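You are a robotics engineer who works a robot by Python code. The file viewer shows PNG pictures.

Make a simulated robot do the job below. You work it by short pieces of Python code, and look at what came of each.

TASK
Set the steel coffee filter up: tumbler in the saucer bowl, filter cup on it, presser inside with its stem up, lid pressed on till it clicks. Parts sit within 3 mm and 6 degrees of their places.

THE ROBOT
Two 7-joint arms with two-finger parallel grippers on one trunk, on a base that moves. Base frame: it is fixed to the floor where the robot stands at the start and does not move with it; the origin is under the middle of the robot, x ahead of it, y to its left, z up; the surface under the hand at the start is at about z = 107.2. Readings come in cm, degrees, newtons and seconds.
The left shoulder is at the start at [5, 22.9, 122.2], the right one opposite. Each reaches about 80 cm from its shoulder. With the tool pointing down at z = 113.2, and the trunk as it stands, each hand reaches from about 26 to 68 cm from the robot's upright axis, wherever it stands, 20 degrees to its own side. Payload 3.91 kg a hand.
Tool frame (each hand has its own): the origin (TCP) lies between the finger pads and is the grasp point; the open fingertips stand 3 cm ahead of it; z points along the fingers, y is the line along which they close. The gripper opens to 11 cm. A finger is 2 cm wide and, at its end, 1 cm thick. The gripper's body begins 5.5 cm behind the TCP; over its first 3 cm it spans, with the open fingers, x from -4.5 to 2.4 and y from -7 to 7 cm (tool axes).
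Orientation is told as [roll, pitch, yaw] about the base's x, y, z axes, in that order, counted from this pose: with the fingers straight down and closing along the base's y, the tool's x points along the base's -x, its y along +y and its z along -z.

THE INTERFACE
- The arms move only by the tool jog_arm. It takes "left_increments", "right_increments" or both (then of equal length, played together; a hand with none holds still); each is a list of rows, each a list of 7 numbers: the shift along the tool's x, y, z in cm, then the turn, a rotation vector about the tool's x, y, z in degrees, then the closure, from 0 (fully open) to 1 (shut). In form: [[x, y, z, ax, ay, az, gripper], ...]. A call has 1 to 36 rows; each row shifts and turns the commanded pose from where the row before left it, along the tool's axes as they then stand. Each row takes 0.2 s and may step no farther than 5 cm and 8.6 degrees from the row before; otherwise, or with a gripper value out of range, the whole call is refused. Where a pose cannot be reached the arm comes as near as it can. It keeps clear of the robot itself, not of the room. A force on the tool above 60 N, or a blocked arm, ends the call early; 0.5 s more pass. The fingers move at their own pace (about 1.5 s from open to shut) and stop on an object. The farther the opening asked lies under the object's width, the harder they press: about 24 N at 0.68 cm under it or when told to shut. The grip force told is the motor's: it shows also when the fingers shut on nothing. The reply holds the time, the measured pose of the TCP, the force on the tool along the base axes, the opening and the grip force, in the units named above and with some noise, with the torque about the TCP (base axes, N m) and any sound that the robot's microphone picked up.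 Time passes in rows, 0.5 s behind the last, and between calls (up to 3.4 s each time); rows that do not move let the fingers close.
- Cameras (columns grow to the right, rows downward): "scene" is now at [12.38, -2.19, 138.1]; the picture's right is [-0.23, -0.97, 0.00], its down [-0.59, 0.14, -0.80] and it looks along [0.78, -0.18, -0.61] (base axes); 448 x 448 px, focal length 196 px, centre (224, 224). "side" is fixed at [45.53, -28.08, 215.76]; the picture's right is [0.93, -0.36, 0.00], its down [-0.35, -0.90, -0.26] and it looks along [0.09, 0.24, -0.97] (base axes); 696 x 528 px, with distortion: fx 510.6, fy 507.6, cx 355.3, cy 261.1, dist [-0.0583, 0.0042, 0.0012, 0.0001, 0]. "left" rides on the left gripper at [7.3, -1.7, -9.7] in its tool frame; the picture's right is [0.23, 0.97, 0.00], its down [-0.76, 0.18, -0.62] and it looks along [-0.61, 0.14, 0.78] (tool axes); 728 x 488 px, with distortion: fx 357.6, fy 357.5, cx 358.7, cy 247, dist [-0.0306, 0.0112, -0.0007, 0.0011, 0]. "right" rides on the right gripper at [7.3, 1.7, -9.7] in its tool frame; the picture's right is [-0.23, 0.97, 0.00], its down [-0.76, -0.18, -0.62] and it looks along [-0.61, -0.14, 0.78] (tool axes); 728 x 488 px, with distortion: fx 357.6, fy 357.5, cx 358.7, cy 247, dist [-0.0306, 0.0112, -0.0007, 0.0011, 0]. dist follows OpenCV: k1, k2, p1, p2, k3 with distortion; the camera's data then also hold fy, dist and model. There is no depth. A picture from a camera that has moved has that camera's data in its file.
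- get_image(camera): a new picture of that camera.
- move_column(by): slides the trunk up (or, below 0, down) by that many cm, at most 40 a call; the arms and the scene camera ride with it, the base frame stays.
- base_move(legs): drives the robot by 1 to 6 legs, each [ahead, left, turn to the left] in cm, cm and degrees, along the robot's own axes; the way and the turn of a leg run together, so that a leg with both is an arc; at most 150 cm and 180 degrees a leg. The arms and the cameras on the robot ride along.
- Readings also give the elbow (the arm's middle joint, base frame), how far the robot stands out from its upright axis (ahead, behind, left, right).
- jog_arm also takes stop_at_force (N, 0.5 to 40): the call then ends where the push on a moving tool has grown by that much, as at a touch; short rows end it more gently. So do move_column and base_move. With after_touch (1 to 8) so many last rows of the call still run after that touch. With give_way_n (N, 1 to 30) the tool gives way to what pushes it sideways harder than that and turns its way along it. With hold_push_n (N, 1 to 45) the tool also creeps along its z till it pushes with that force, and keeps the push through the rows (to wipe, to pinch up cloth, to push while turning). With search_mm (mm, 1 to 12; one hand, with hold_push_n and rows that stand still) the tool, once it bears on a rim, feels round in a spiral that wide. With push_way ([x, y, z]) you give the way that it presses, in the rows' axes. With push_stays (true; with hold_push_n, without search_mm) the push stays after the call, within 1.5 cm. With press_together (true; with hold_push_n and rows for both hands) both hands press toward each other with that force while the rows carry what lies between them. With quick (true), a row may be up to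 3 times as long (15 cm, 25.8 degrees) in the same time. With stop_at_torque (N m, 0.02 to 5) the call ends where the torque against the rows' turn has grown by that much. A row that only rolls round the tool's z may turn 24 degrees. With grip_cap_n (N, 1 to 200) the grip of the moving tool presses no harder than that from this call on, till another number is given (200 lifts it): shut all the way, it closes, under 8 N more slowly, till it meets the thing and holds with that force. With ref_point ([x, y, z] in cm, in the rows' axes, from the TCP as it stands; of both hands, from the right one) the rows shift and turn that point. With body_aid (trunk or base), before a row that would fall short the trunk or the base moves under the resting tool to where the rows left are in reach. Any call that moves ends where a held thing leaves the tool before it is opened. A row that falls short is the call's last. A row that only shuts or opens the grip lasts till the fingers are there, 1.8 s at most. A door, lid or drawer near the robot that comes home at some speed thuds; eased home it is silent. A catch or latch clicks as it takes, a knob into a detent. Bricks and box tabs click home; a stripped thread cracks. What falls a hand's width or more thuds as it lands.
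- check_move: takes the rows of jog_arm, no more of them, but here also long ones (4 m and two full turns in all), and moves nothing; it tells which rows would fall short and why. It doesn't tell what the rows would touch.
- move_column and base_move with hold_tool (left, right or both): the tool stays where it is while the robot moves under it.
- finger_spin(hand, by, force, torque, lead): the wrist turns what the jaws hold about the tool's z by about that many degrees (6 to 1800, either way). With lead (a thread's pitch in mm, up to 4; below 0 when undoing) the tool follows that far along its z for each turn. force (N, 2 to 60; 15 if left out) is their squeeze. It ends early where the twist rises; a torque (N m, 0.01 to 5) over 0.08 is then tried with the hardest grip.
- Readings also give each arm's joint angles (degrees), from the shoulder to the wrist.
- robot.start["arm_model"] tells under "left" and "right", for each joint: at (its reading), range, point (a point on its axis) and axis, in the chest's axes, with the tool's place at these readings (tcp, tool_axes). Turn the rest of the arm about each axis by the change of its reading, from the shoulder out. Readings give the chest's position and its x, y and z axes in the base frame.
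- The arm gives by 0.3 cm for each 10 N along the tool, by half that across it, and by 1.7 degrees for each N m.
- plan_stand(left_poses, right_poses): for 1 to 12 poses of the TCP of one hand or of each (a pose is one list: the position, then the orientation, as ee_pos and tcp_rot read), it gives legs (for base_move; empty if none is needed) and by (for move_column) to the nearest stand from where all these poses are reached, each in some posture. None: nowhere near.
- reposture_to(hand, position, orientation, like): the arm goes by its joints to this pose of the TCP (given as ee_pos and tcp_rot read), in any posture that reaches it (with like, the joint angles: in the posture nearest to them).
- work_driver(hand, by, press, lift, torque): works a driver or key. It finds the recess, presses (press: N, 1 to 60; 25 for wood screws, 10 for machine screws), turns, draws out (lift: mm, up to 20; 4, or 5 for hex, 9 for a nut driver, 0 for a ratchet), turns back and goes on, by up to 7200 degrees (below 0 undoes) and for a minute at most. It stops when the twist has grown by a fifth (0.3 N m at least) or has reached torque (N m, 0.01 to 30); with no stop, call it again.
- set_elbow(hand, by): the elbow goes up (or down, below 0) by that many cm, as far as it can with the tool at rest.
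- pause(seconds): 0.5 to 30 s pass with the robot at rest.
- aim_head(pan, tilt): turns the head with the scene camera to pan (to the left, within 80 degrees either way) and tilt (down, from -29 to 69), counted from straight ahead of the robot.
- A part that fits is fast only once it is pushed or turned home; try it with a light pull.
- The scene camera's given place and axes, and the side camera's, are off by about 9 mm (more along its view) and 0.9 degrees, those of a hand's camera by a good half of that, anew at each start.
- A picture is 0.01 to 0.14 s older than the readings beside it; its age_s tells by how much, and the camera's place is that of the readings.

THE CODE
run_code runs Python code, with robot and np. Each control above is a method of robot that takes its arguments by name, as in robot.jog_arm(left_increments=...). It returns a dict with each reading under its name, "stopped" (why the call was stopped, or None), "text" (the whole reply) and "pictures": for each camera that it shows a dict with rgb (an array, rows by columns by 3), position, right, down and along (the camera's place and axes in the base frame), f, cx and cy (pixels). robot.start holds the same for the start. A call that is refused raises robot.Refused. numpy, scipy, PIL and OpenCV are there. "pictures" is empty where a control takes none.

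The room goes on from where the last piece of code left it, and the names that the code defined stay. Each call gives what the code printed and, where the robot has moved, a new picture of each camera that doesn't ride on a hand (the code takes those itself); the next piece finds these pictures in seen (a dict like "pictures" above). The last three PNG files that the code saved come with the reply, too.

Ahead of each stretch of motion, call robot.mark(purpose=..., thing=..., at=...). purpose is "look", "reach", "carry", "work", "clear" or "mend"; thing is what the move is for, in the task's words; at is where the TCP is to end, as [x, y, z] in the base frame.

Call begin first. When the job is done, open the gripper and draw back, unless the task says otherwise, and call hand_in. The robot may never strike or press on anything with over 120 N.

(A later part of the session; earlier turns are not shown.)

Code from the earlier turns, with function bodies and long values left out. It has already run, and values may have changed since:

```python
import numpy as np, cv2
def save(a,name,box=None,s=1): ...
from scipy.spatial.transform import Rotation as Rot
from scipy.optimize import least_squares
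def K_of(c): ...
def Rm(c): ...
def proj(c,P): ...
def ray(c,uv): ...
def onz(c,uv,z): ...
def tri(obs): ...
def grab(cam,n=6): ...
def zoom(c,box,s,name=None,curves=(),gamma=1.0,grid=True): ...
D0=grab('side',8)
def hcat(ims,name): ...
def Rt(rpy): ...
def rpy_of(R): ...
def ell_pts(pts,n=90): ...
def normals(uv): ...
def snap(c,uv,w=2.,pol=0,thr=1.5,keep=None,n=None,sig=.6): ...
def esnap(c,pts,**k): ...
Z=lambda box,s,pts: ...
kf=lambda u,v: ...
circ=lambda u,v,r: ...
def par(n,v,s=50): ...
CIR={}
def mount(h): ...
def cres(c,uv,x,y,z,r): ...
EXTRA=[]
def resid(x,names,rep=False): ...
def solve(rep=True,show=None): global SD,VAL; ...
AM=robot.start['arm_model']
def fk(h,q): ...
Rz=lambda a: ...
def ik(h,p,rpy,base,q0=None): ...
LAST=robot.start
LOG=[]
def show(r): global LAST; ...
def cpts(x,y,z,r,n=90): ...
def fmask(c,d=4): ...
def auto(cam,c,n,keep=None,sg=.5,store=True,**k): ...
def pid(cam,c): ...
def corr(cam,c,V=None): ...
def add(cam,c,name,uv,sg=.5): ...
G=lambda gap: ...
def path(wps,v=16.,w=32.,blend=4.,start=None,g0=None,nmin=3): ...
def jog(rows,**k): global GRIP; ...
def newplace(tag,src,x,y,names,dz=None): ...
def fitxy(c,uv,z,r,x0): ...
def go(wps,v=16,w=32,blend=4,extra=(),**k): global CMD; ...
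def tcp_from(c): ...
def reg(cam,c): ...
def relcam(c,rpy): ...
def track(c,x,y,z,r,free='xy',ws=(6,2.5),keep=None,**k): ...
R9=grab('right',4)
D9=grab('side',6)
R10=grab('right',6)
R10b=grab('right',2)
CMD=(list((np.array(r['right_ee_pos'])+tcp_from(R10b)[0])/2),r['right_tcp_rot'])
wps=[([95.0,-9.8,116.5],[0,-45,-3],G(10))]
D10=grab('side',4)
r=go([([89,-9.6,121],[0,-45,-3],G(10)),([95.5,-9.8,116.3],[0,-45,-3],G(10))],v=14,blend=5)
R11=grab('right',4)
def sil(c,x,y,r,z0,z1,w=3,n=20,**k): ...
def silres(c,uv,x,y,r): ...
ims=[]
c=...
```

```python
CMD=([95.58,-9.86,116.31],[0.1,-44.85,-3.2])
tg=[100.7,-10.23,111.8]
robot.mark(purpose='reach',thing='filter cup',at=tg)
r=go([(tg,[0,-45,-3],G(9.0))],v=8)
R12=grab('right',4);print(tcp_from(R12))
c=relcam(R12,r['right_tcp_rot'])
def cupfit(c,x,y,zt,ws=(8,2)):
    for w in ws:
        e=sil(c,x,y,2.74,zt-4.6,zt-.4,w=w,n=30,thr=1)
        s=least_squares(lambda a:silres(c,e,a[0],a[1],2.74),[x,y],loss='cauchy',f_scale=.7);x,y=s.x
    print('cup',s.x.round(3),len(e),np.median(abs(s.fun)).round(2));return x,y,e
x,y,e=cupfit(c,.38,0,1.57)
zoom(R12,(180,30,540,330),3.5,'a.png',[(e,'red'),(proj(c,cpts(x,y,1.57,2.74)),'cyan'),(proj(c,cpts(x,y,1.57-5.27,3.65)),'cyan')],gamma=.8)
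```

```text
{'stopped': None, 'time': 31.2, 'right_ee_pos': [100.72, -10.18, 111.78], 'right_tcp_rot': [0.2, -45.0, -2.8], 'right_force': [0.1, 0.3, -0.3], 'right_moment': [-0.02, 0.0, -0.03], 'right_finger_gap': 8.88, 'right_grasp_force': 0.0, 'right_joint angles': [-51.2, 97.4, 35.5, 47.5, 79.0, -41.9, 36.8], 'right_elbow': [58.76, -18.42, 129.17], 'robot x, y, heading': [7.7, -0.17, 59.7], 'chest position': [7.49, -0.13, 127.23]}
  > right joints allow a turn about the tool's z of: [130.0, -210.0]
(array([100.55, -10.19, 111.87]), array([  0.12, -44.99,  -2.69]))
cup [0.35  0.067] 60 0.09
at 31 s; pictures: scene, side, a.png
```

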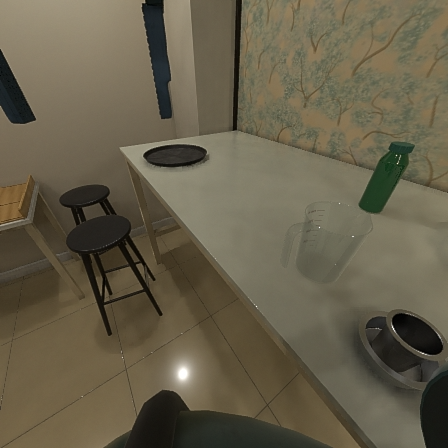

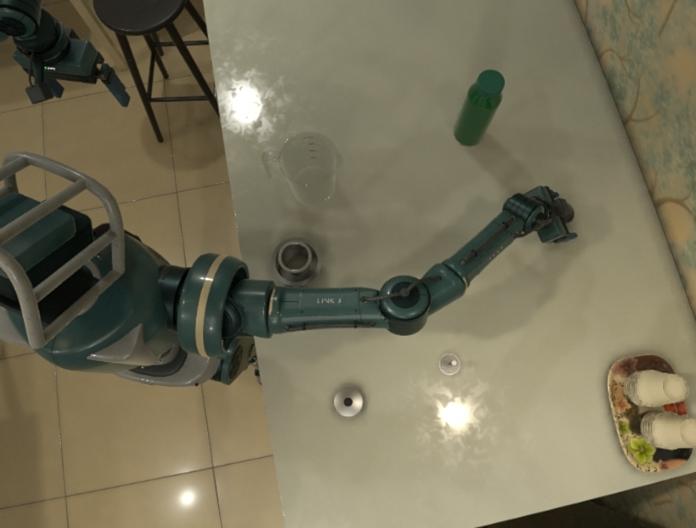

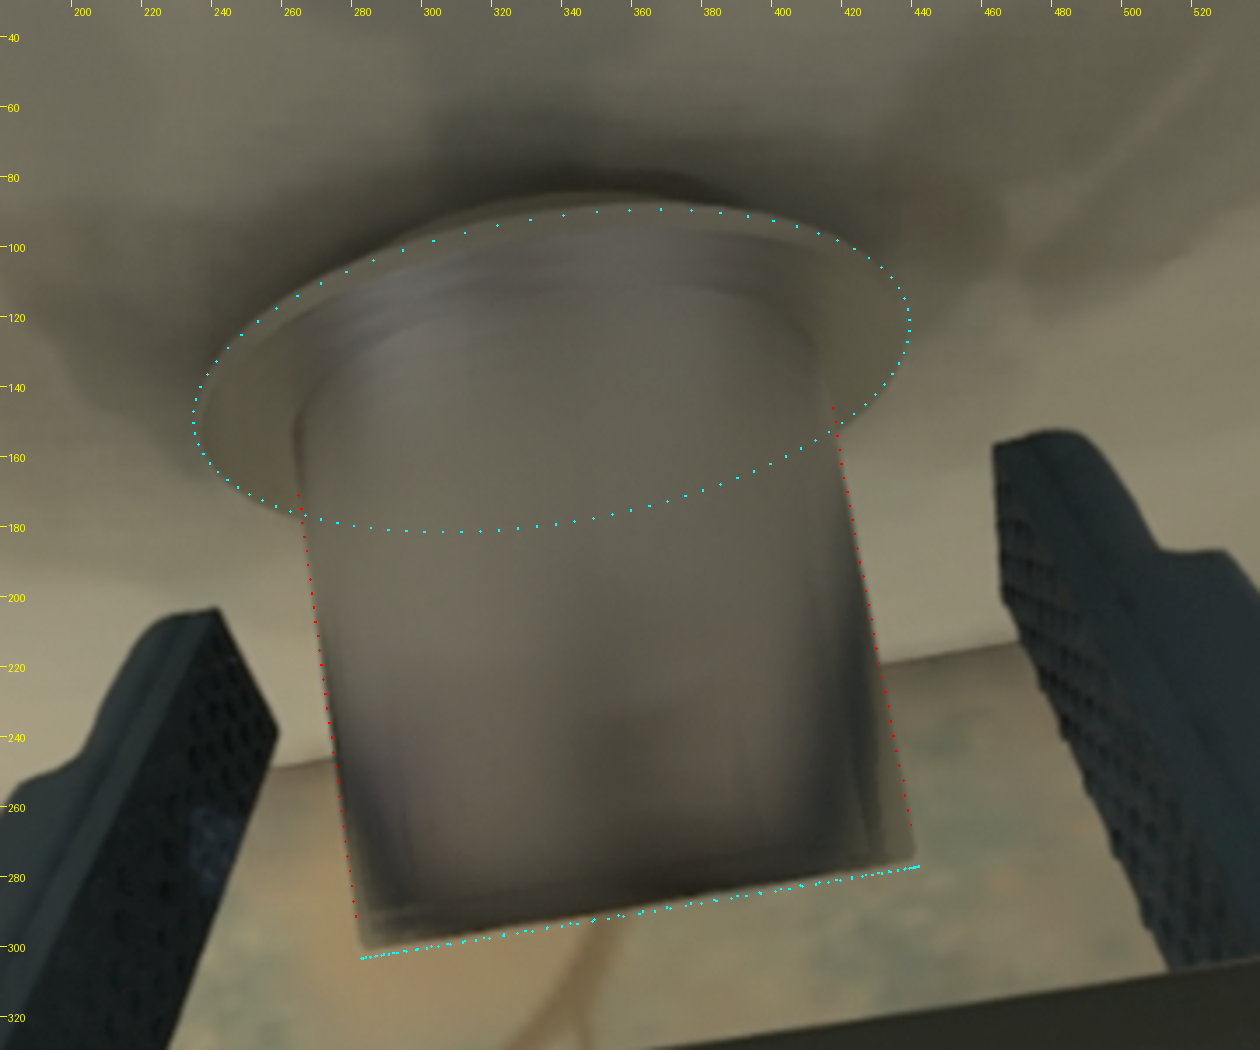

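```python
r=jog([[0,0,0,0,0,0,1.0]],grip_cap_n=18)
assert 5.0<r['right_finger_gap']<5.7
R13=grab('right',3);o13=r['right_tcp_rot']
cupfit(relcam(R13,o13),.35,0,1.5)
robot.mark(purpose='carry',thing='filter cup',at=[43.8,.3,118.7])
wps=[([100,-10.2,118],[0,-45,-3],1),([77,-8,124],[0,-45,3],1)]
t=robot.check_move(right_increments=path(wps,start=CMD))['text'];print(t);assert 'every row' in t
r=go(wps,v=15,blend=4)
R14=grab('right',4);print(tcp_from(R14))
c=relcam(R14,r['right_tcp_rot']);x,y,e=cupfit(c,.35,0,1.5)
zoom(R14,(180,30,540,330),3.5,'a.png',[(e,'red'),(proj(c,cpts(x,y,1.5,2.74)),'cyan'),(proj(c,cpts(x,y,1.5-5.27,3.65)),'cyan')],gamma=.8)
```

```text
{'stopped': None, 'time': 33.2, 'right_ee_pos': [100.72, -10.16, 111.78], 'right_tcp_rot': [0.1, -45.0, -2.8], 'right_force': [0.6, 0.3, -0.2], 'right_moment': [-0.01, -0.01, 0.03], 'right_finger_gap': 5.46, 'right_grasp_force': 16.1, 'right_joint angles': [-51.3, 97.4, 35.6, 47.5, 79.0, -41.9, 36.8], 'right_elbow': [58.76, -18.42, 129.17], 'robot x, y, heading': [7.7, -0.17, 59.7], 'chest position': [7.49, -0.12, 127.23]}
  > left_mean force: [0.22, 0.14, -0.04]
  > right_mean force: [0.01, 0.06, -0.17]
  > right joints allow a turn about the tool's z of: [130.0, -210.0]
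cup [ 0.307 -0.01 ] 14 0.15
every row is in reach
{'stopped': None, 'time': 36.2, 'right_ee_pos': [77.0, -8.03, 123.85], 'right_tcp_rot': [-0.1, -45.3, 3.0], 'right_force': [-0.2, -1.0, -1.3], 'right_moment': [0.03, -0.01, -0.01], 'right_finger_gap': 5.46, 'right_grasp_force': 15.7, 'right_joint angles': [-26.2, 62.6, 70.8, 117.5, 43.8, -105.1, 37.2], 'right_elbow': [51.85, -25.64, 115.74], 'robot x, y, heading': [7.7, -0.17, 59.7], 'chest position': [7.46, -0.1, 127.15]}
  > right joints allow a turn about the tool's z of: [150.0, -220.0]
(array([ 76.88,  -7.98, 123.9 ]), array([-1.000e-02, -4.526e+01,  2.970e+00]))
cup [0.321 0.015] 15 0.12
at 36 s; pictures: scene, side, a.png
```

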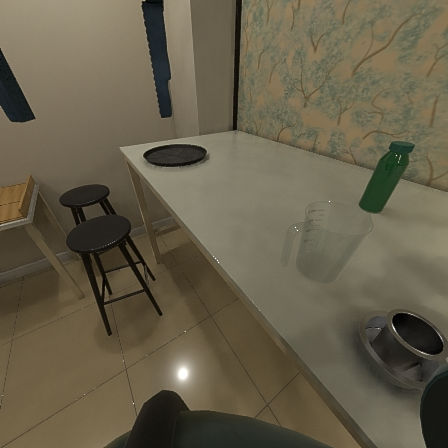

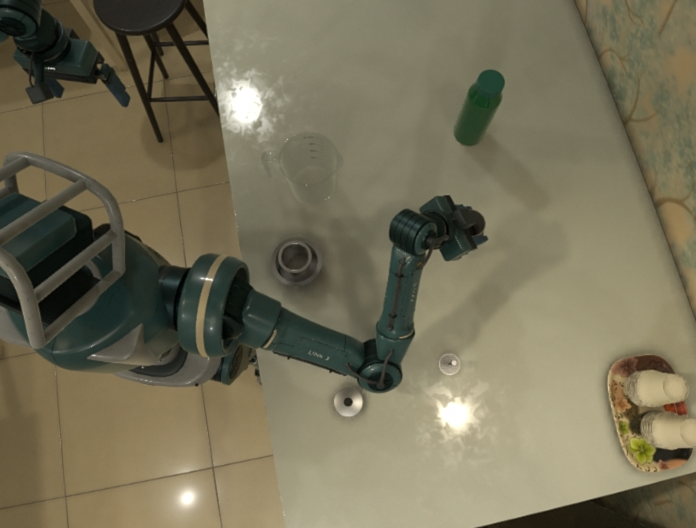

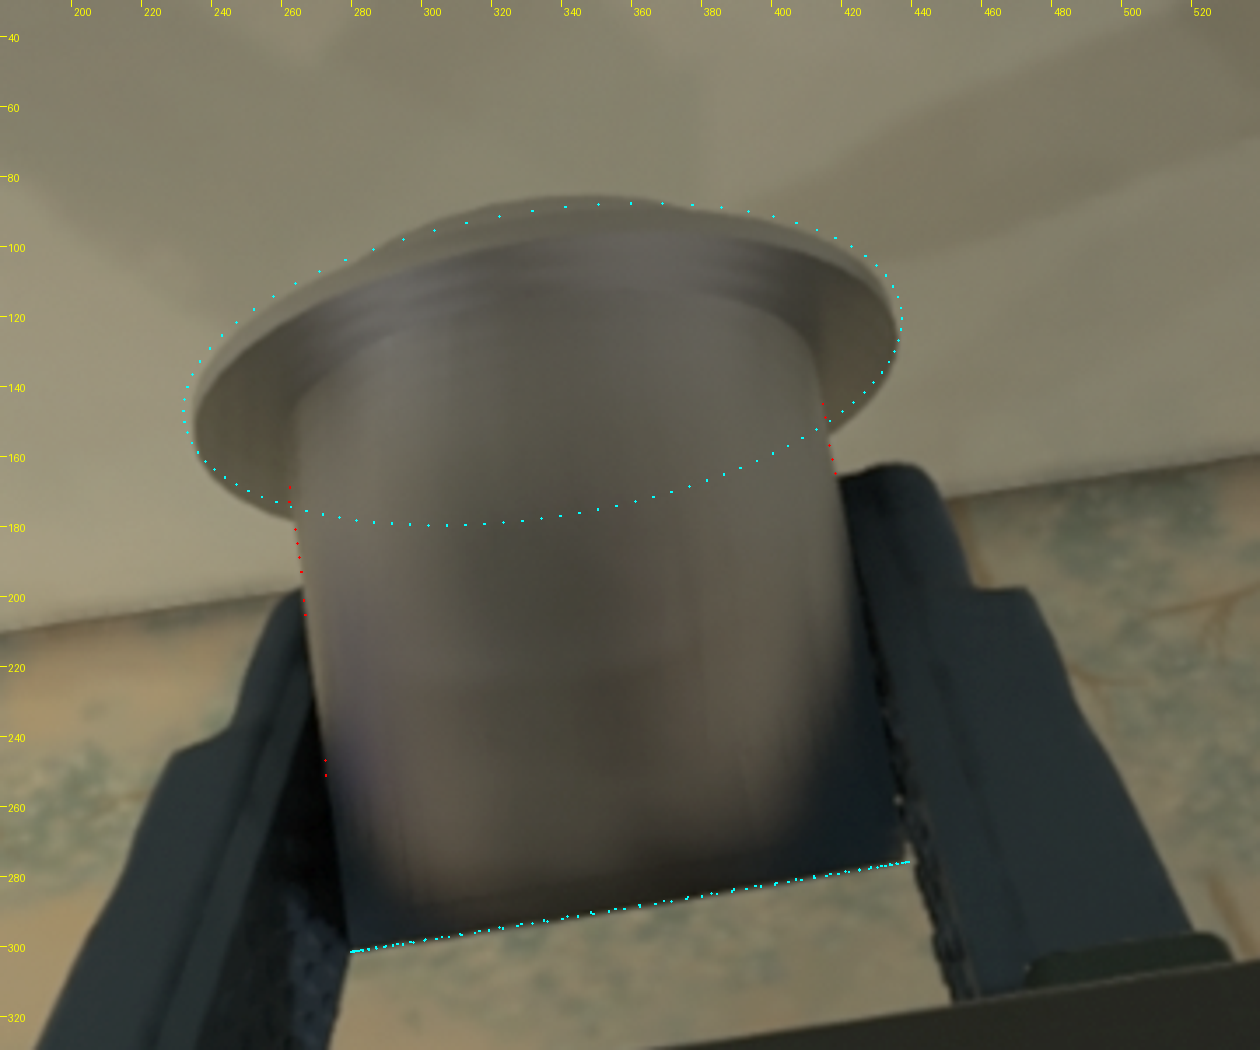

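```python
rg=np.array(AM['right']['range']);mid=rg.mean(1);half=(rg[:,1]-rg[:,0])/2
def ikc(p,rpy,base,q0,pw=1):
    B=Rz(base[2]);o=np.array([base[0],base[1],base[3]]);pc=B.T@(np.array(p)-o);Rc=B.T@Rt(rpy)
    def f(q):
        a,R,_=fk('right',q);u=(q-mid)/half;return np.r_[a-pc,20*Rot.from_matrix(R@Rc.T).as_rotvec(),.3*np.sign(u)*abs(u)**pw]
    s=least_squares(f,np.clip(q0,rg[:,0]+.5,rg[:,1]-.5),bounds=(rg[:,0],rg[:,1]))
    return s.x.round(0),(B@fk('right',s.x)[2][3]+o).round(1)
for rr in [LOG[i] for i in (3,5,9,10,12,13,-1)]:
    b=rr['robot x, y, heading']+[rr['chest position'][2]]
    print(rr['right_elbow'],[ikc(rr['right_ee_pos'],rr['right_tcp_rot'],b,rr['right_joint angles'],pw)[1] for pw in(1,2)])
q=LAST['right_joint angles'];q2=q
for t in np.linspace(0,1,9):
    b=(7.7*(1-t),0,59.7-40.6*t,127.2)
    q,e,el=ik('right',[77,-8,124],[0,-45,3],b,q);q2,el2=ikc([77,-8,124],[0,-45,3],b,q2);print(round(t,2),q,el,el2)
```

```text
[27.64, -41.59, 138.51] [array([ 26.8, -40.7, 140.2]), array([ 27.9, -41.7, 137.9])]
[35.75, -27.89, 140.49] [array([ 35.7, -28.2, 140.8]), array([ 35.7, -28.2, 140.8])]
[40.85, -26.81, 137.52] [array([ 40.7, -26.6, 137.7]), array([ 40.7, -26.6, 137.7])]
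[50.23, -26.63, 114.83] [array([ 52.7, -15.6, 107.5]), array([ 51.2, -25.1, 112.8])]
[56.14, -23.41, 125.11] [array([ 57.2, -13.2, 113.5]), array([ 56.7, -21. , 119.1])]
[58.76, -18.42, 129.17] [array([ 59. , -17.9, 131.1]), array([ 59. , -17.7, 131.4])]
[51.85, -25.64, 115.74] [array([ 53.6, -19.4, 110.9]), array([ 52.3, -25.1, 114.7])]
0.0 [ -26.   63.   71.  117.   44. -105.   37.] [ 52.  -25.8 115.6] [ 53.6 -19.5 111.2]
0.12 [-26.  71.  62. 114.  48. -99.  43.] [ 50.9 -28.9 119.1] [ 53.1 -18.3 110.9]
0.25 [-28.  81.  55. 109.  53. -90.  50.] [ 49.6 -31.5 123.7] [ 51.6 -24.6 114.9]
0.38 [-34.  93.  51. 104.  59. -81.  56.] [ 48. -33. 129.] [ 48.9 -31.9 125.2]
0.5 [-41. 104.  51.  98.  64. -72.  59.] [ 46.4 -33.  133.3] [ 48.9 -29.1 120.9]
0.62 [-48. 115.  53.  91.  69. -66.  60.] [ 44.9 -32.3 136. ] [ 47.9 -27.5 120. ]
0.75 [-54. 125.  55.  84.  73. -61.  59.] [ 43.5 -31.1 137.5] [ 46.4 -26.3 120.1]
0.88 [-59. 135.  58.  75.  77. -57.  56.] [ 41.9 -29.6 138.1] [ 44.7 -25.1 120.8]
1.0 [-64. 145.  61.  65.  81. -55.  51.] [ 40.3 -27.8 137.9] [ 42.6 -23.7 121.9]
at 36 s; pictures: none, as the robot has not moved
```

```python
robot.mark(purpose='carry',thing='filter cup',at=[43.8,.3,118.7])
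r=show(robot.base_move(legs=[[-6.0,5.1,-40.7]],hold_tool='right'))
R15=grab('right',2);L15=grab('left',4)
CMD=(list((np.array(r['right_ee_pos'])+tcp_from(R15)[0])/2),r['right_tcp_rot'])
for yaw in (15,25,35,45):
    o=Rz(yaw)@[.32,0,0];x,y=VAL['t3x']-o[0],VAL['t3y']-o[1]
    wps=[([x,y,123.5],[0,-45,yaw],1),([x,y,118.5],[0,-45,yaw],1)]
    print(yaw,robot.check_move(right_increments=path(wps,start=CMD))['text'],ikc([x,y,119],[0,-45,yaw],(0,0,19,127.2),r['right_joint angles'],2))
zoom(L15,(0,0,300,220),4,'b.png',gamma=.8)
```

```text
{'stopped': None, 'time': 42.6, 'right_ee_pos': [76.89, -8.32, 123.93], 'right_tcp_rot': [-0.3, -45.1, 3.1], 'right_force': [-0.1, 0.7, -0.3], 'right_moment': [-0.05, -0.02, 0.04], 'right_finger_gap': 5.46, 'right_grasp_force': 16.4, 'right_joint angles': [-60.7, 146.8, 53.5, 64.8, 86.1, -51.4, 51.6], 'right_elbow': [39.51, -27.19, 139.08], 'robot x, y, heading': [-0.13, 0.02, 18.8], 'chest position': [-0.14, -0.07, 127.18]}
15 every row is in reach (array([-43., 144.,  56., 138.,  66., -70., 109.]), array([ 35.3, -29.8, 145.5]))
25 every row is in reach (array([-41., 139.,  53., 139.,  63., -62.,  99.]), array([ 34.5, -32.6, 144.8]))
35 every row is in reach (array([-39., 134.,  49., 140.,  62., -52.,  88.]), array([ 33.5, -35.1, 144. ]))
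45 every row is in reach (array([-36., 130.,  44., 139.,  65., -43.,  74.]), array([ 32.5, -37.2, 143.2]))
at 43 s; pictures: scene, side, b.png
```

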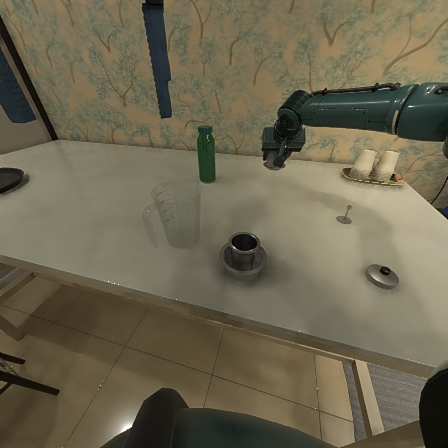

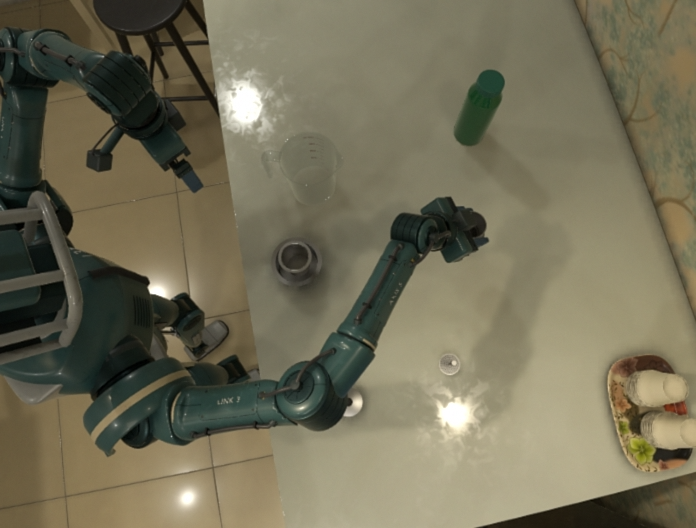

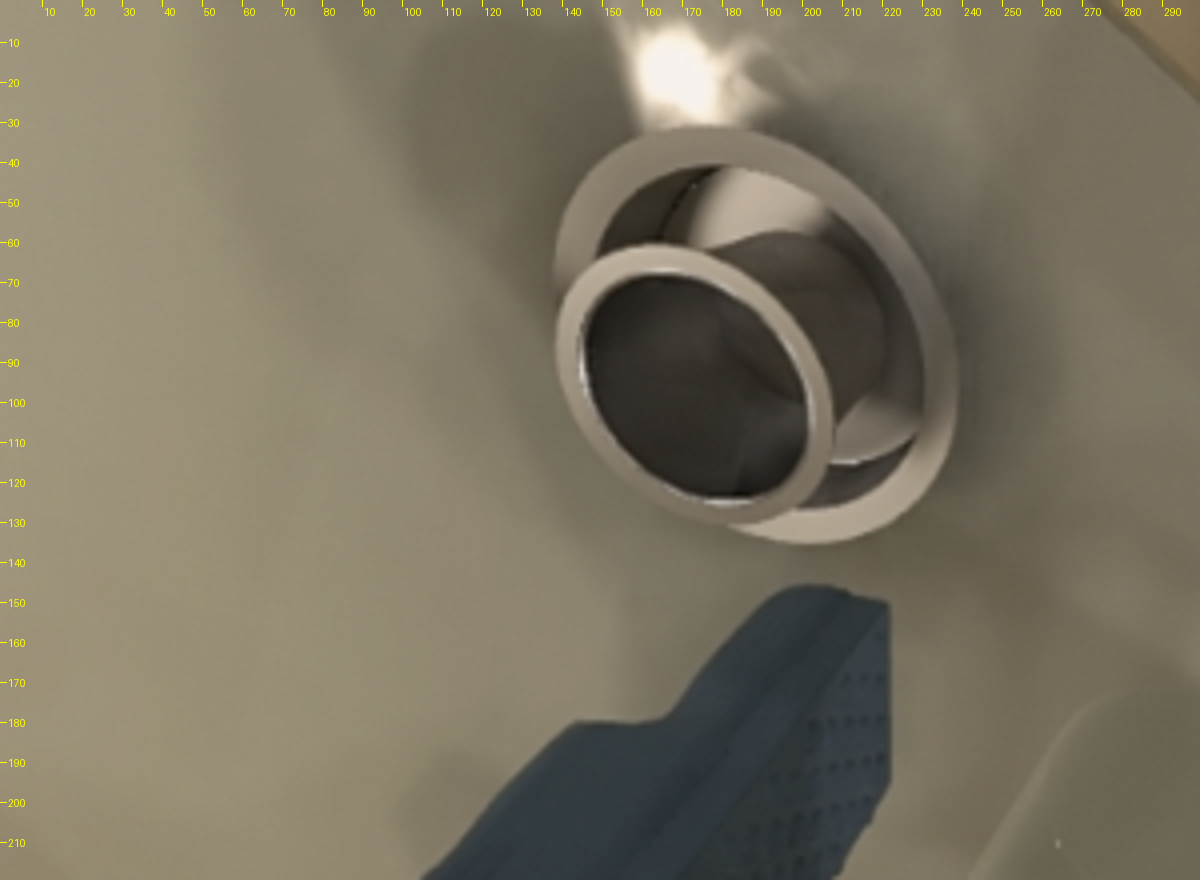

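```python
yaw=19;o=Rz(yaw)@[.33,0,0];x,y=VAL['t3x']-o[0],VAL['t3y']-o[1]
r=go([([x,y,123.5],[0,-45,yaw],1),([x,y,120.4],[0,-45,yaw],1)],v=16,blend=3)
R16=grab('right',4);L16=grab('left',4);S16=grab('scene',4);print(tcp_from(R16))
c=relcam(R16,r['right_tcp_rot']);cx_,cy_,e=cupfit(c,o[0],o[1],1.5)
zt=114.97-r['right_ee_pos'][2]
zoom(R16,(180,0,540,310),4,'a.png',[(e,'red'),(proj(c,cpts(cx_,cy_,1.5,2.74)),'cyan'),(proj(c,cpts(cx_,cy_,1.5-5.15,3.62)),'cyan'),(proj(c,cpts(cx_,cy_,-4.65,2.55)),'cyan'),(proj(c,cpts(cx_,cy_,zt,3.4)),'yellow'),(proj(c,cpts(cx_,cy_,zt,2.8)),'yellow')],gamma=.7)
zoom(L16,(60,10,260,170),6,'b.png',gamma=.8)
```

```text
{'stopped': None, 'time': 45.7, 'right_ee_pos': [43.63, 0.38, 120.38], 'right_tcp_rot': [-0.2, -45.1, 19.0], 'right_force': [-0.6, 1.7, 0.4], 'right_moment': [0.02, 0.01, -0.01], 'right_finger_gap': 5.46, 'right_grasp_force': 16.1, 'right_joint angles': [-44.0, 140.6, 59.4, 137.6, 67.4, -69.8, 101.8], 'right_elbow': [35.02, -31.7, 144.64], 'robot x, y, heading': [-0.13, 0.02, 18.8], 'chest position': [-0.14, -0.09, 127.16]}
  > right joints allow a turn about the tool's z of: [70.0, -270.0]
(array([ 43.79,   0.4 , 120.45]), array([ -0.34, -44.97,  19.07]))
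cup [0.311 0.099] 20 0.12
at 46 s; pictures: scene, side, a.png, b.png
```

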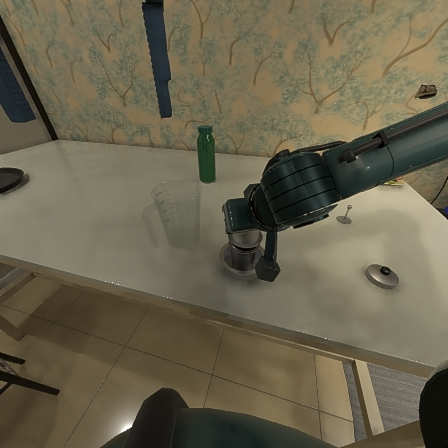

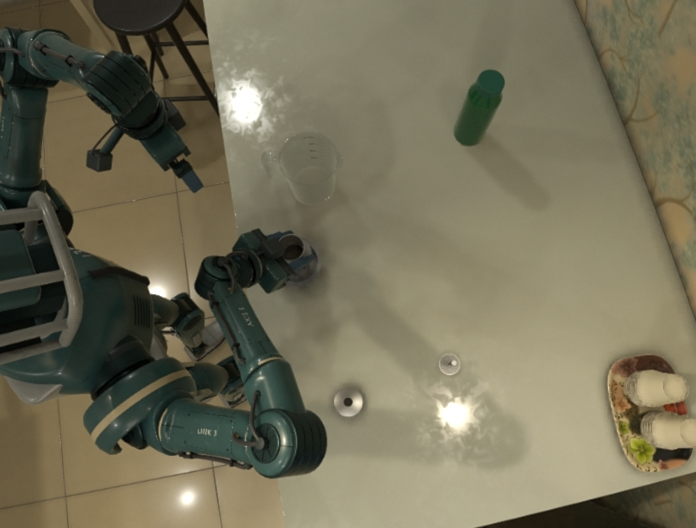

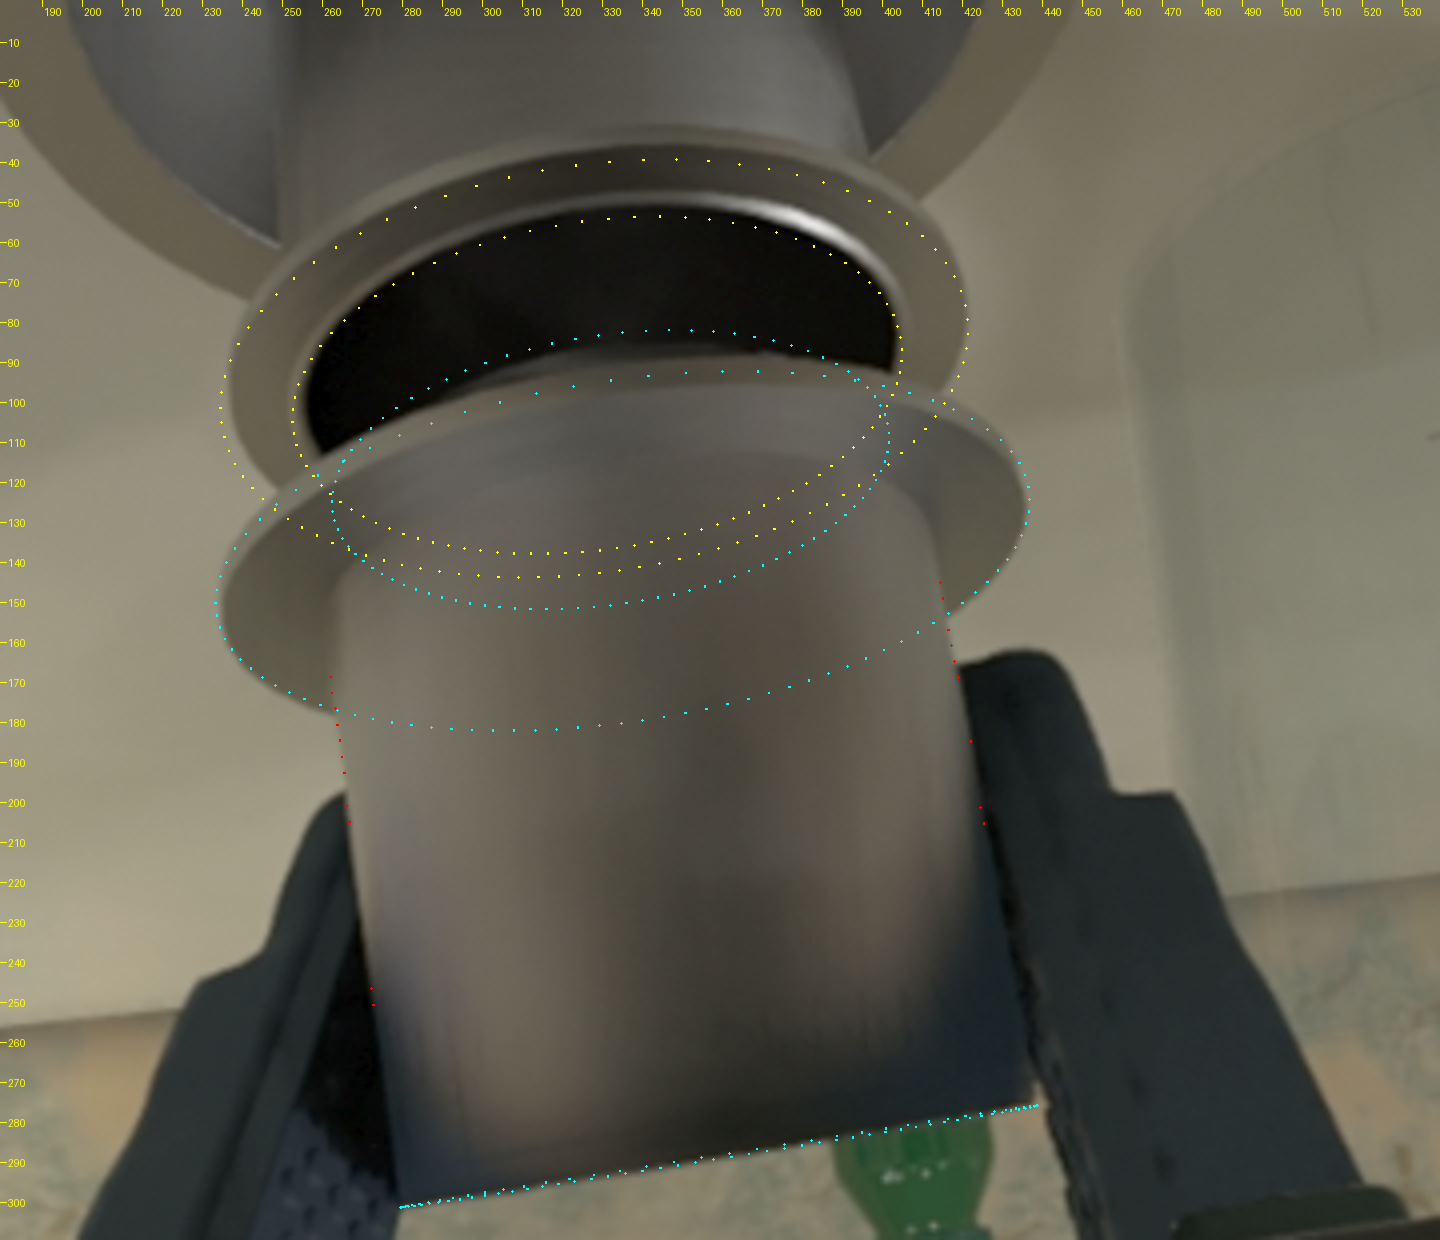

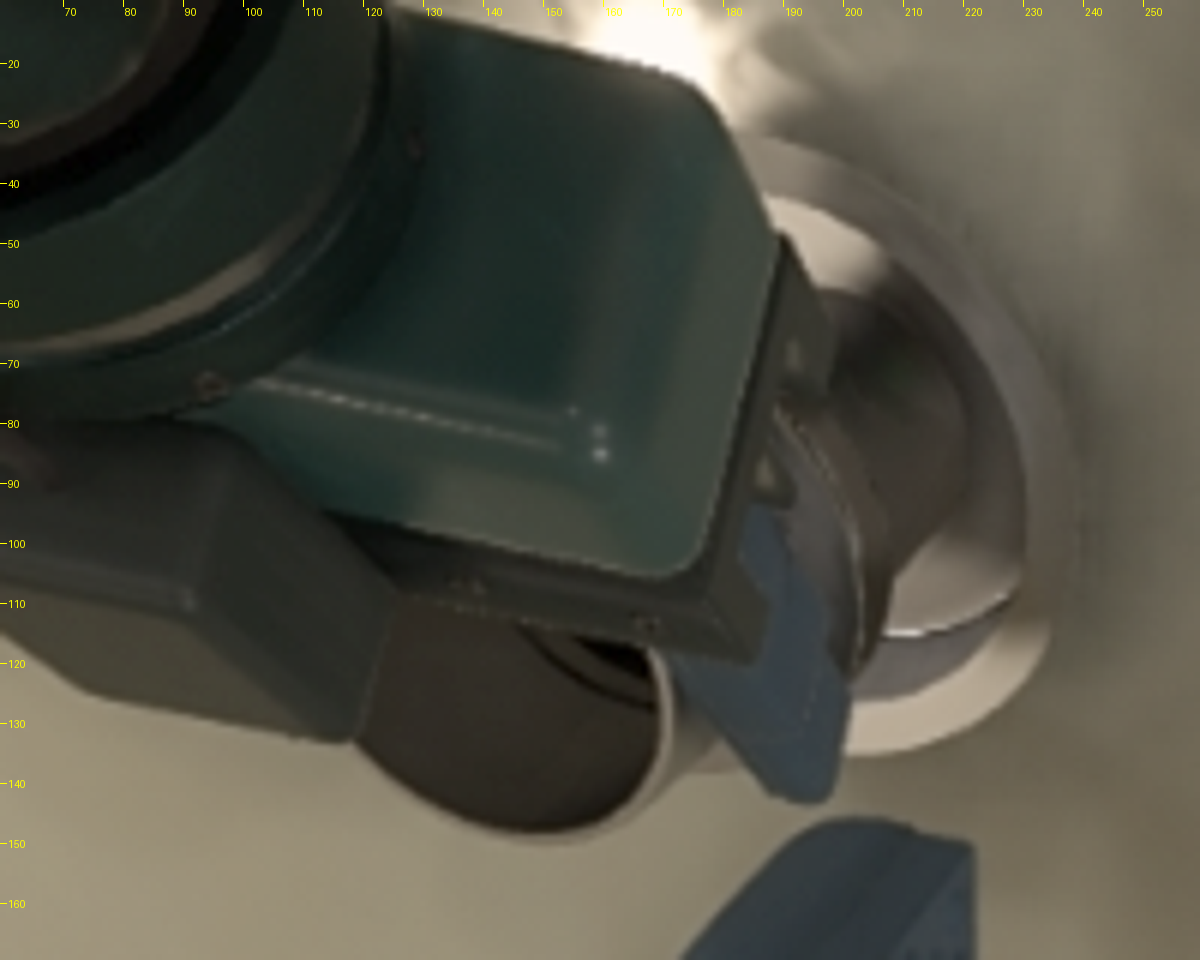

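```python
c=relcam(R16,[-.27,-45.03,19.03])
p1,c1=track(c,.33,.17,-5.6,3.39,'xyz',ws=(2.5,1.5),pol=1,keep=lambda u,v:v<118-(u-250)*.16)
p2,c2=track(c,.33,.17,-5.65,2.76,'xyz',ws=(2.5,1.5),pol=1,keep=lambda u,v:v<110-(u-260)*.16)
p3,c3=track(c,.31,.1,-3.6,3.6,'xyz',ws=(2.5,1.5),pol=1,keep=lambda u,v:(u<258 or u>420))
p4,c4=track(c,.33,.17,-9.65,5.43,'xyz',ws=(3,1.5),pol=1,keep=lambda u,v:(u<236 or u>415))
print(cupfit(c,.31,.1,1.5)[:2])
zoom(R16,(160,0,480,200),4.5,'a.png',c1+c2+c3+c4,gamma=.7)
D16=grab('side',6);cD=corr('side',D16)
_,d1=track(corr('side',D9),44.05,.48,114.9,2.78,'xyr',ws=(1.5,1),pol=1)
_,d2=track(cD,44.05,.48,121.95,2.52,'xy',ws=(1.5,1),pol=1,keep=lambda u,v:u>284)
hcat([zoom(D9,(260,220,330,295),10,None,d1),zoom(D16,(260,220,330,295),10,None,d2)],'b.png')
```

```text
{'x': 0.381, 'y': 0.164, 'z': -5.595, 'r': 3.39} 44 med 0.12
{'x': 0.346, 'y': 0.153, 'z': -5.576, 'r': 2.76} 44 med 0.17
{'x': 0.387, 'y': 0.099, 'z': -3.597, 'r': 3.6} 34 med 0.28
{'x': 0.432, 'y': 0.218, 'z': -9.655, 'r': 5.43} 19 med 0.05
cup [0.31  0.097] 20 0.13
(np.float64(0.31020632320152336), np.float64(0.09686229014976075))
{'x': 44.127, 'y': 0.483, 'z': 114.9, 'r': 2.768} 90 med 0.19
{'x': 44.038, 'y': 0.478, 'z': 121.95, 'r': 2.52} 58 med 0.10
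at 46 s; pictures: a.png, b.png
```

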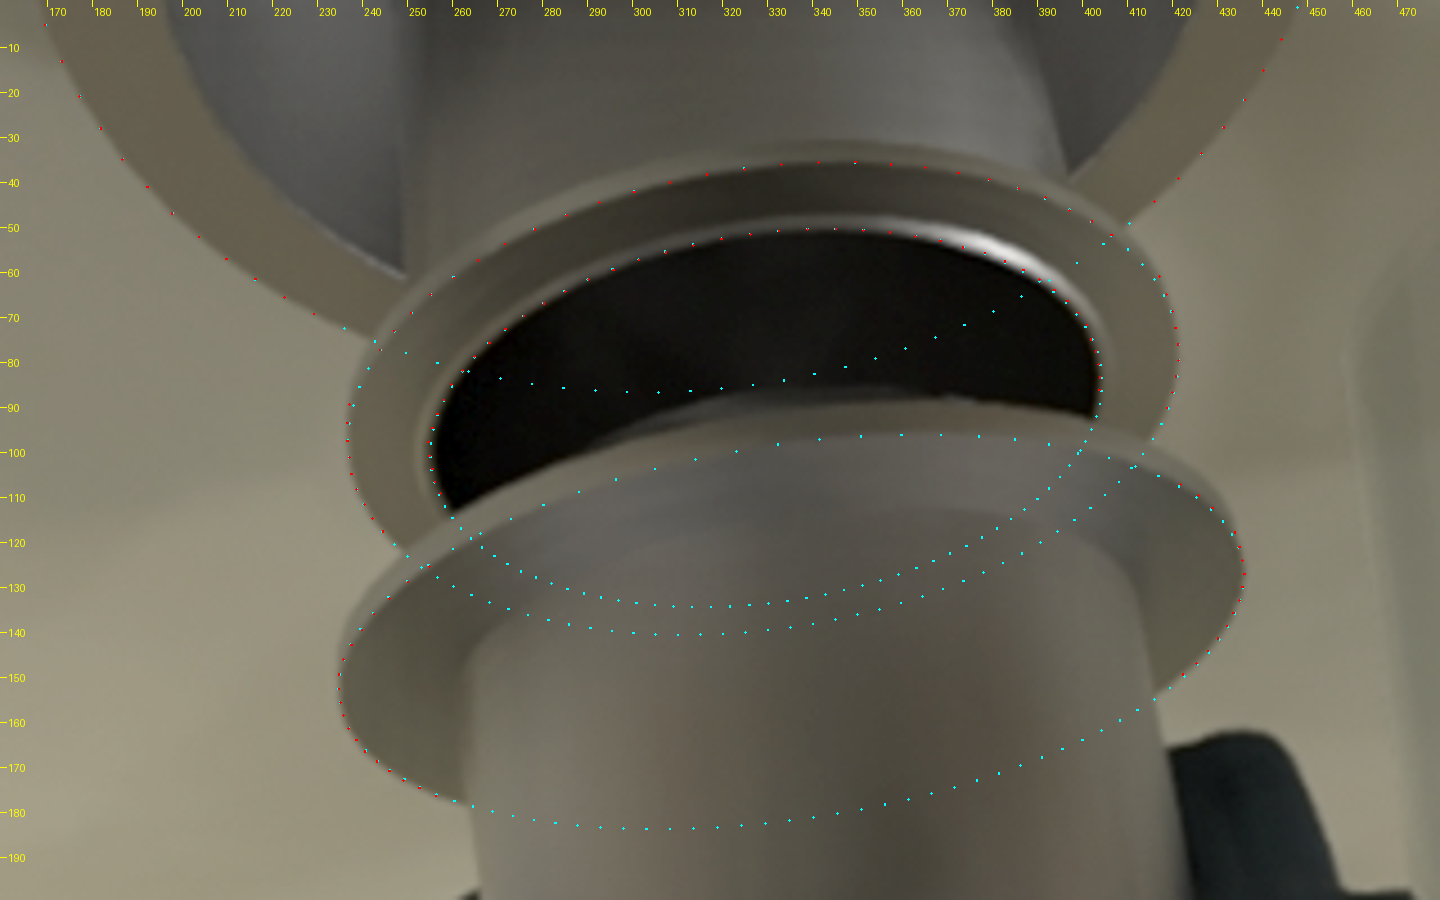

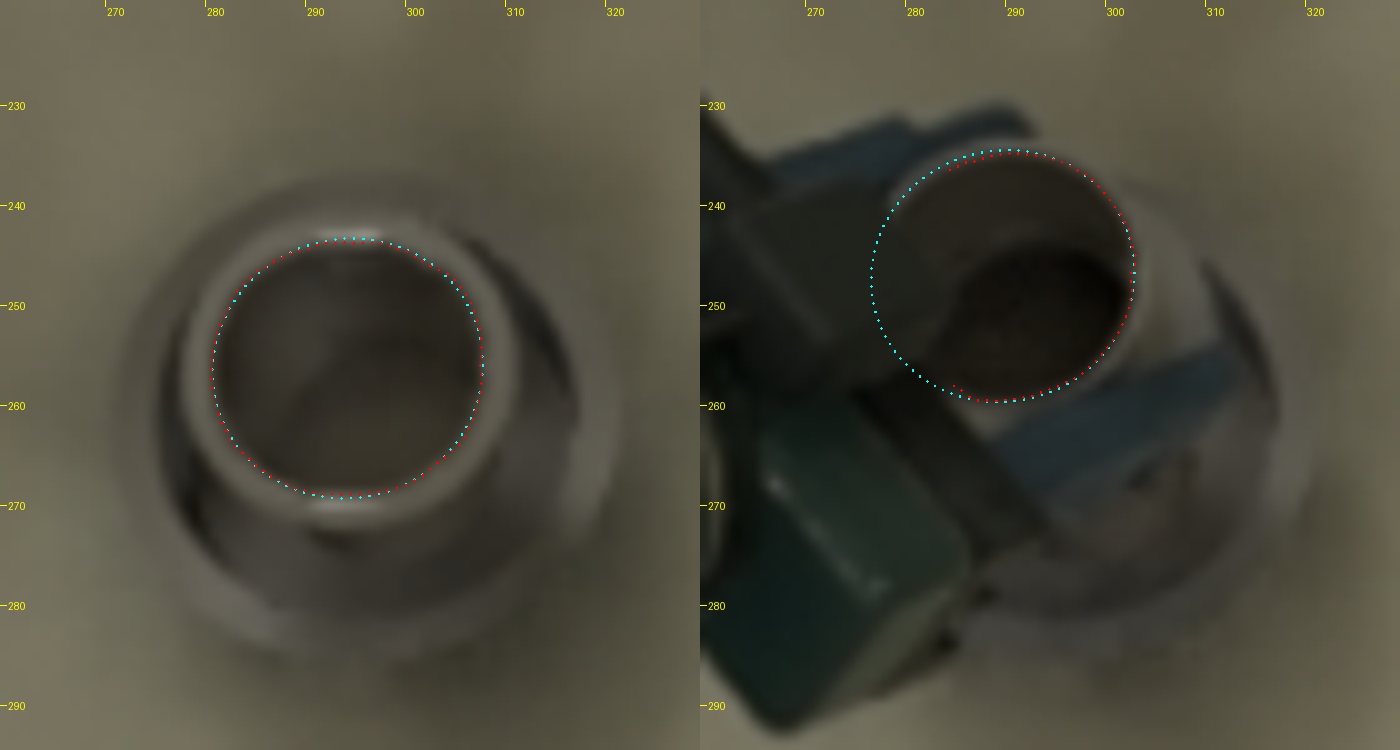

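```python
x,y=CMD[0][0]+.05,CMD[0][1]+.05
def wrow(d,g,rpy=None): return [float(a) for a in Rt(rpy or CMD[1]).T@np.array(d,float)]+[0,0,0,g]
robot.mark(purpose='carry',thing='filter cup',at=[x,y,118.65])
r=go([([x,y,119.8],[0,-45,19],1),([x,y,119.0],[0,-45,19],1)],v=2,extra=[wrow([0,0,-.1],1)]*8,stop_at_force=3)
R17=grab('right',4);print(tcp_from(R17))
c=relcam(R17,r['right_tcp_rot'])
p3,c3=track(c,.38,.1,-3.6,3.6,'xyz',ws=(2.5,1.5),pol=1,keep=lambda u,v:(u<258 or u>420))
p4,c4=track(c,.38,.17,-7.9,5.43,'xyz',ws=(5,1.5),pol=1,keep=lambda u,v:(u<230 or u>437))
zoom(R17,(140,0,500,310),4,'a.png',c3+c4,gamma=.7)
```

```text
{'stopped': "stopped in row 7 (right hand): the force on the tool changed by as much as was asked; the commanded pose now lies on the row's line, as far along as the tool got", 'time': 47.6, 'right_ee_pos': [43.75, 0.41, 119.21], 'right_tcp_rot': [-0.3, -45.1, 19.0], 'right_force': [-0.2, -0.5, 0.7], 'right_moment': [-0.01, -0.02, -0.02], 'right_finger_gap': 5.46, 'right_grasp_force': 16.3, 'right_joint angles': [-45.3, 141.1, 58.2, 137.9, 64.9, -69.4, 103.5], 'right_elbow': [35.54, -31.47, 144.1], 'robot x, y, heading': [-0.13, 0.02, 18.8], 'chest position': [-0.16, -0.09, 127.16]}
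  > right joints allow a turn about the tool's z of: [70.0, -280.0]
  > stopped in row 7 (right hand): the force on the tool changed by as much as was asked; the commanded pose now lies on the row's line, as far along as the tool got
(array([ 43.79,   0.35, 119.46]), array([ -0.42, -45.1 ,  19.16]))
{'x': 0.389, 'y': 0.097, 'z': -3.597, 'r': 3.6} 34 med 0.28
{'x': 0.315, 'y': 0.209, 'z': -8.285, 'r': 5.43} 23 med 0.05
at 48 s; pictures: scene, side, a.png
```

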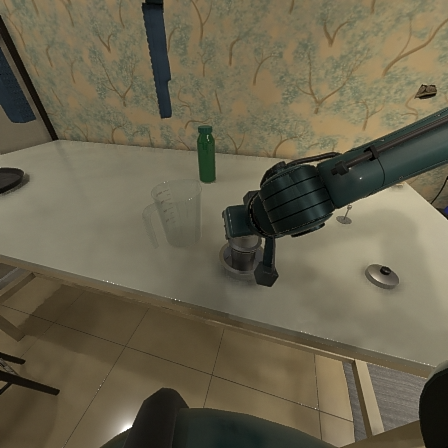

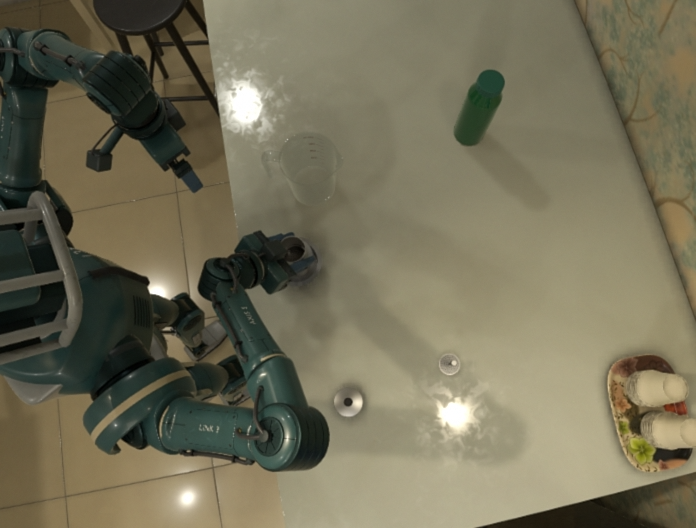

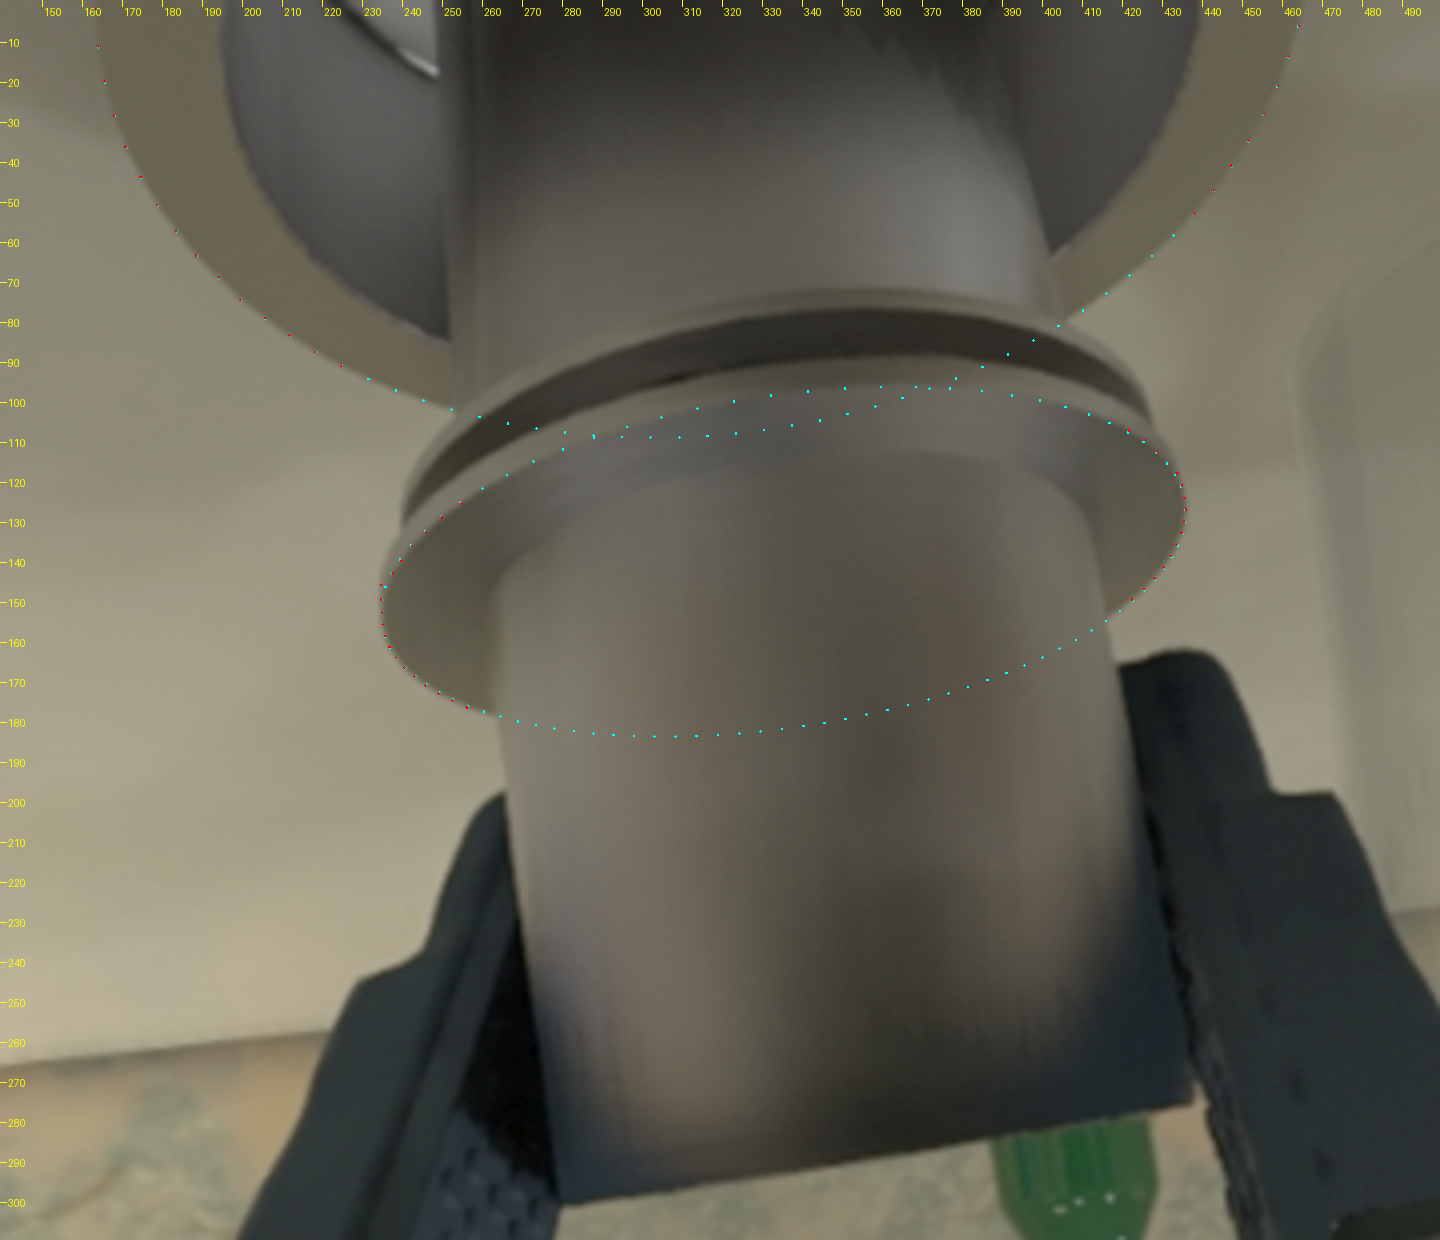

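```python
p1,c1=track(c,.36,.16,-4.3,3.39,'xyz',ws=(3,1.5),pol=1,keep=lambda u,v:v<126-(u-240)*.14)
p1,c1=track(c,.36,.16,-4.3,3.39,'yz',ws=(3,1.5),pol=1,keep=lambda u,v:v<126-(u-240)*.14)
p2,c2=track(c,.36,.1,-3.83,3.6,'xyz',ws=(2,1.5),pol=-1,keep=lambda u,v:v<128-(u-240)*.14)
zoom(R17,(220,50,460,190),6,'a.png',c1+c2,gamma=.7)
r=show(robot.pause(seconds=.5))
```

```text
{'x': 0.263, 'y': 0.134, 'z': -4.236, 'r': 3.39} 31 med 0.10
{'x': 0.36, 'y': 0.151, 'z': -4.304, 'r': 3.39} 32 med 0.10
{'x': 0.367, 'y': 0.12, 'z': -3.803, 'r': 3.6} 25 med 0.08
{'stopped': None, 'time': 48.1, 'right_ee_pos': [43.76, 0.41, 119.21], 'right_tcp_rot': [-0.3, -45.1, 19.0], 'right_force': [-0.4, 0.0, 0.4], 'right_moment': [0.0, -0.01, 0.01], 'right_finger_gap': 5.46, 'right_grasp_force': 16.3, 'right_joint angles': [-45.3, 141.1, 58.2, 137.8, 64.9, -69.4, 103.5], 'right_elbow': [35.54, -31.47, 144.1], 'robot x, y, heading': [-0.13, 0.02, 18.8], 'chest position': [-0.15, -0.09, 127.16]}
  > left_mean force: [0.19, 0.05, -0.38]
  > right_mean force: [-0.15, -0.32, 0.48]
at 48 s; pictures: scene, side, a.png
```

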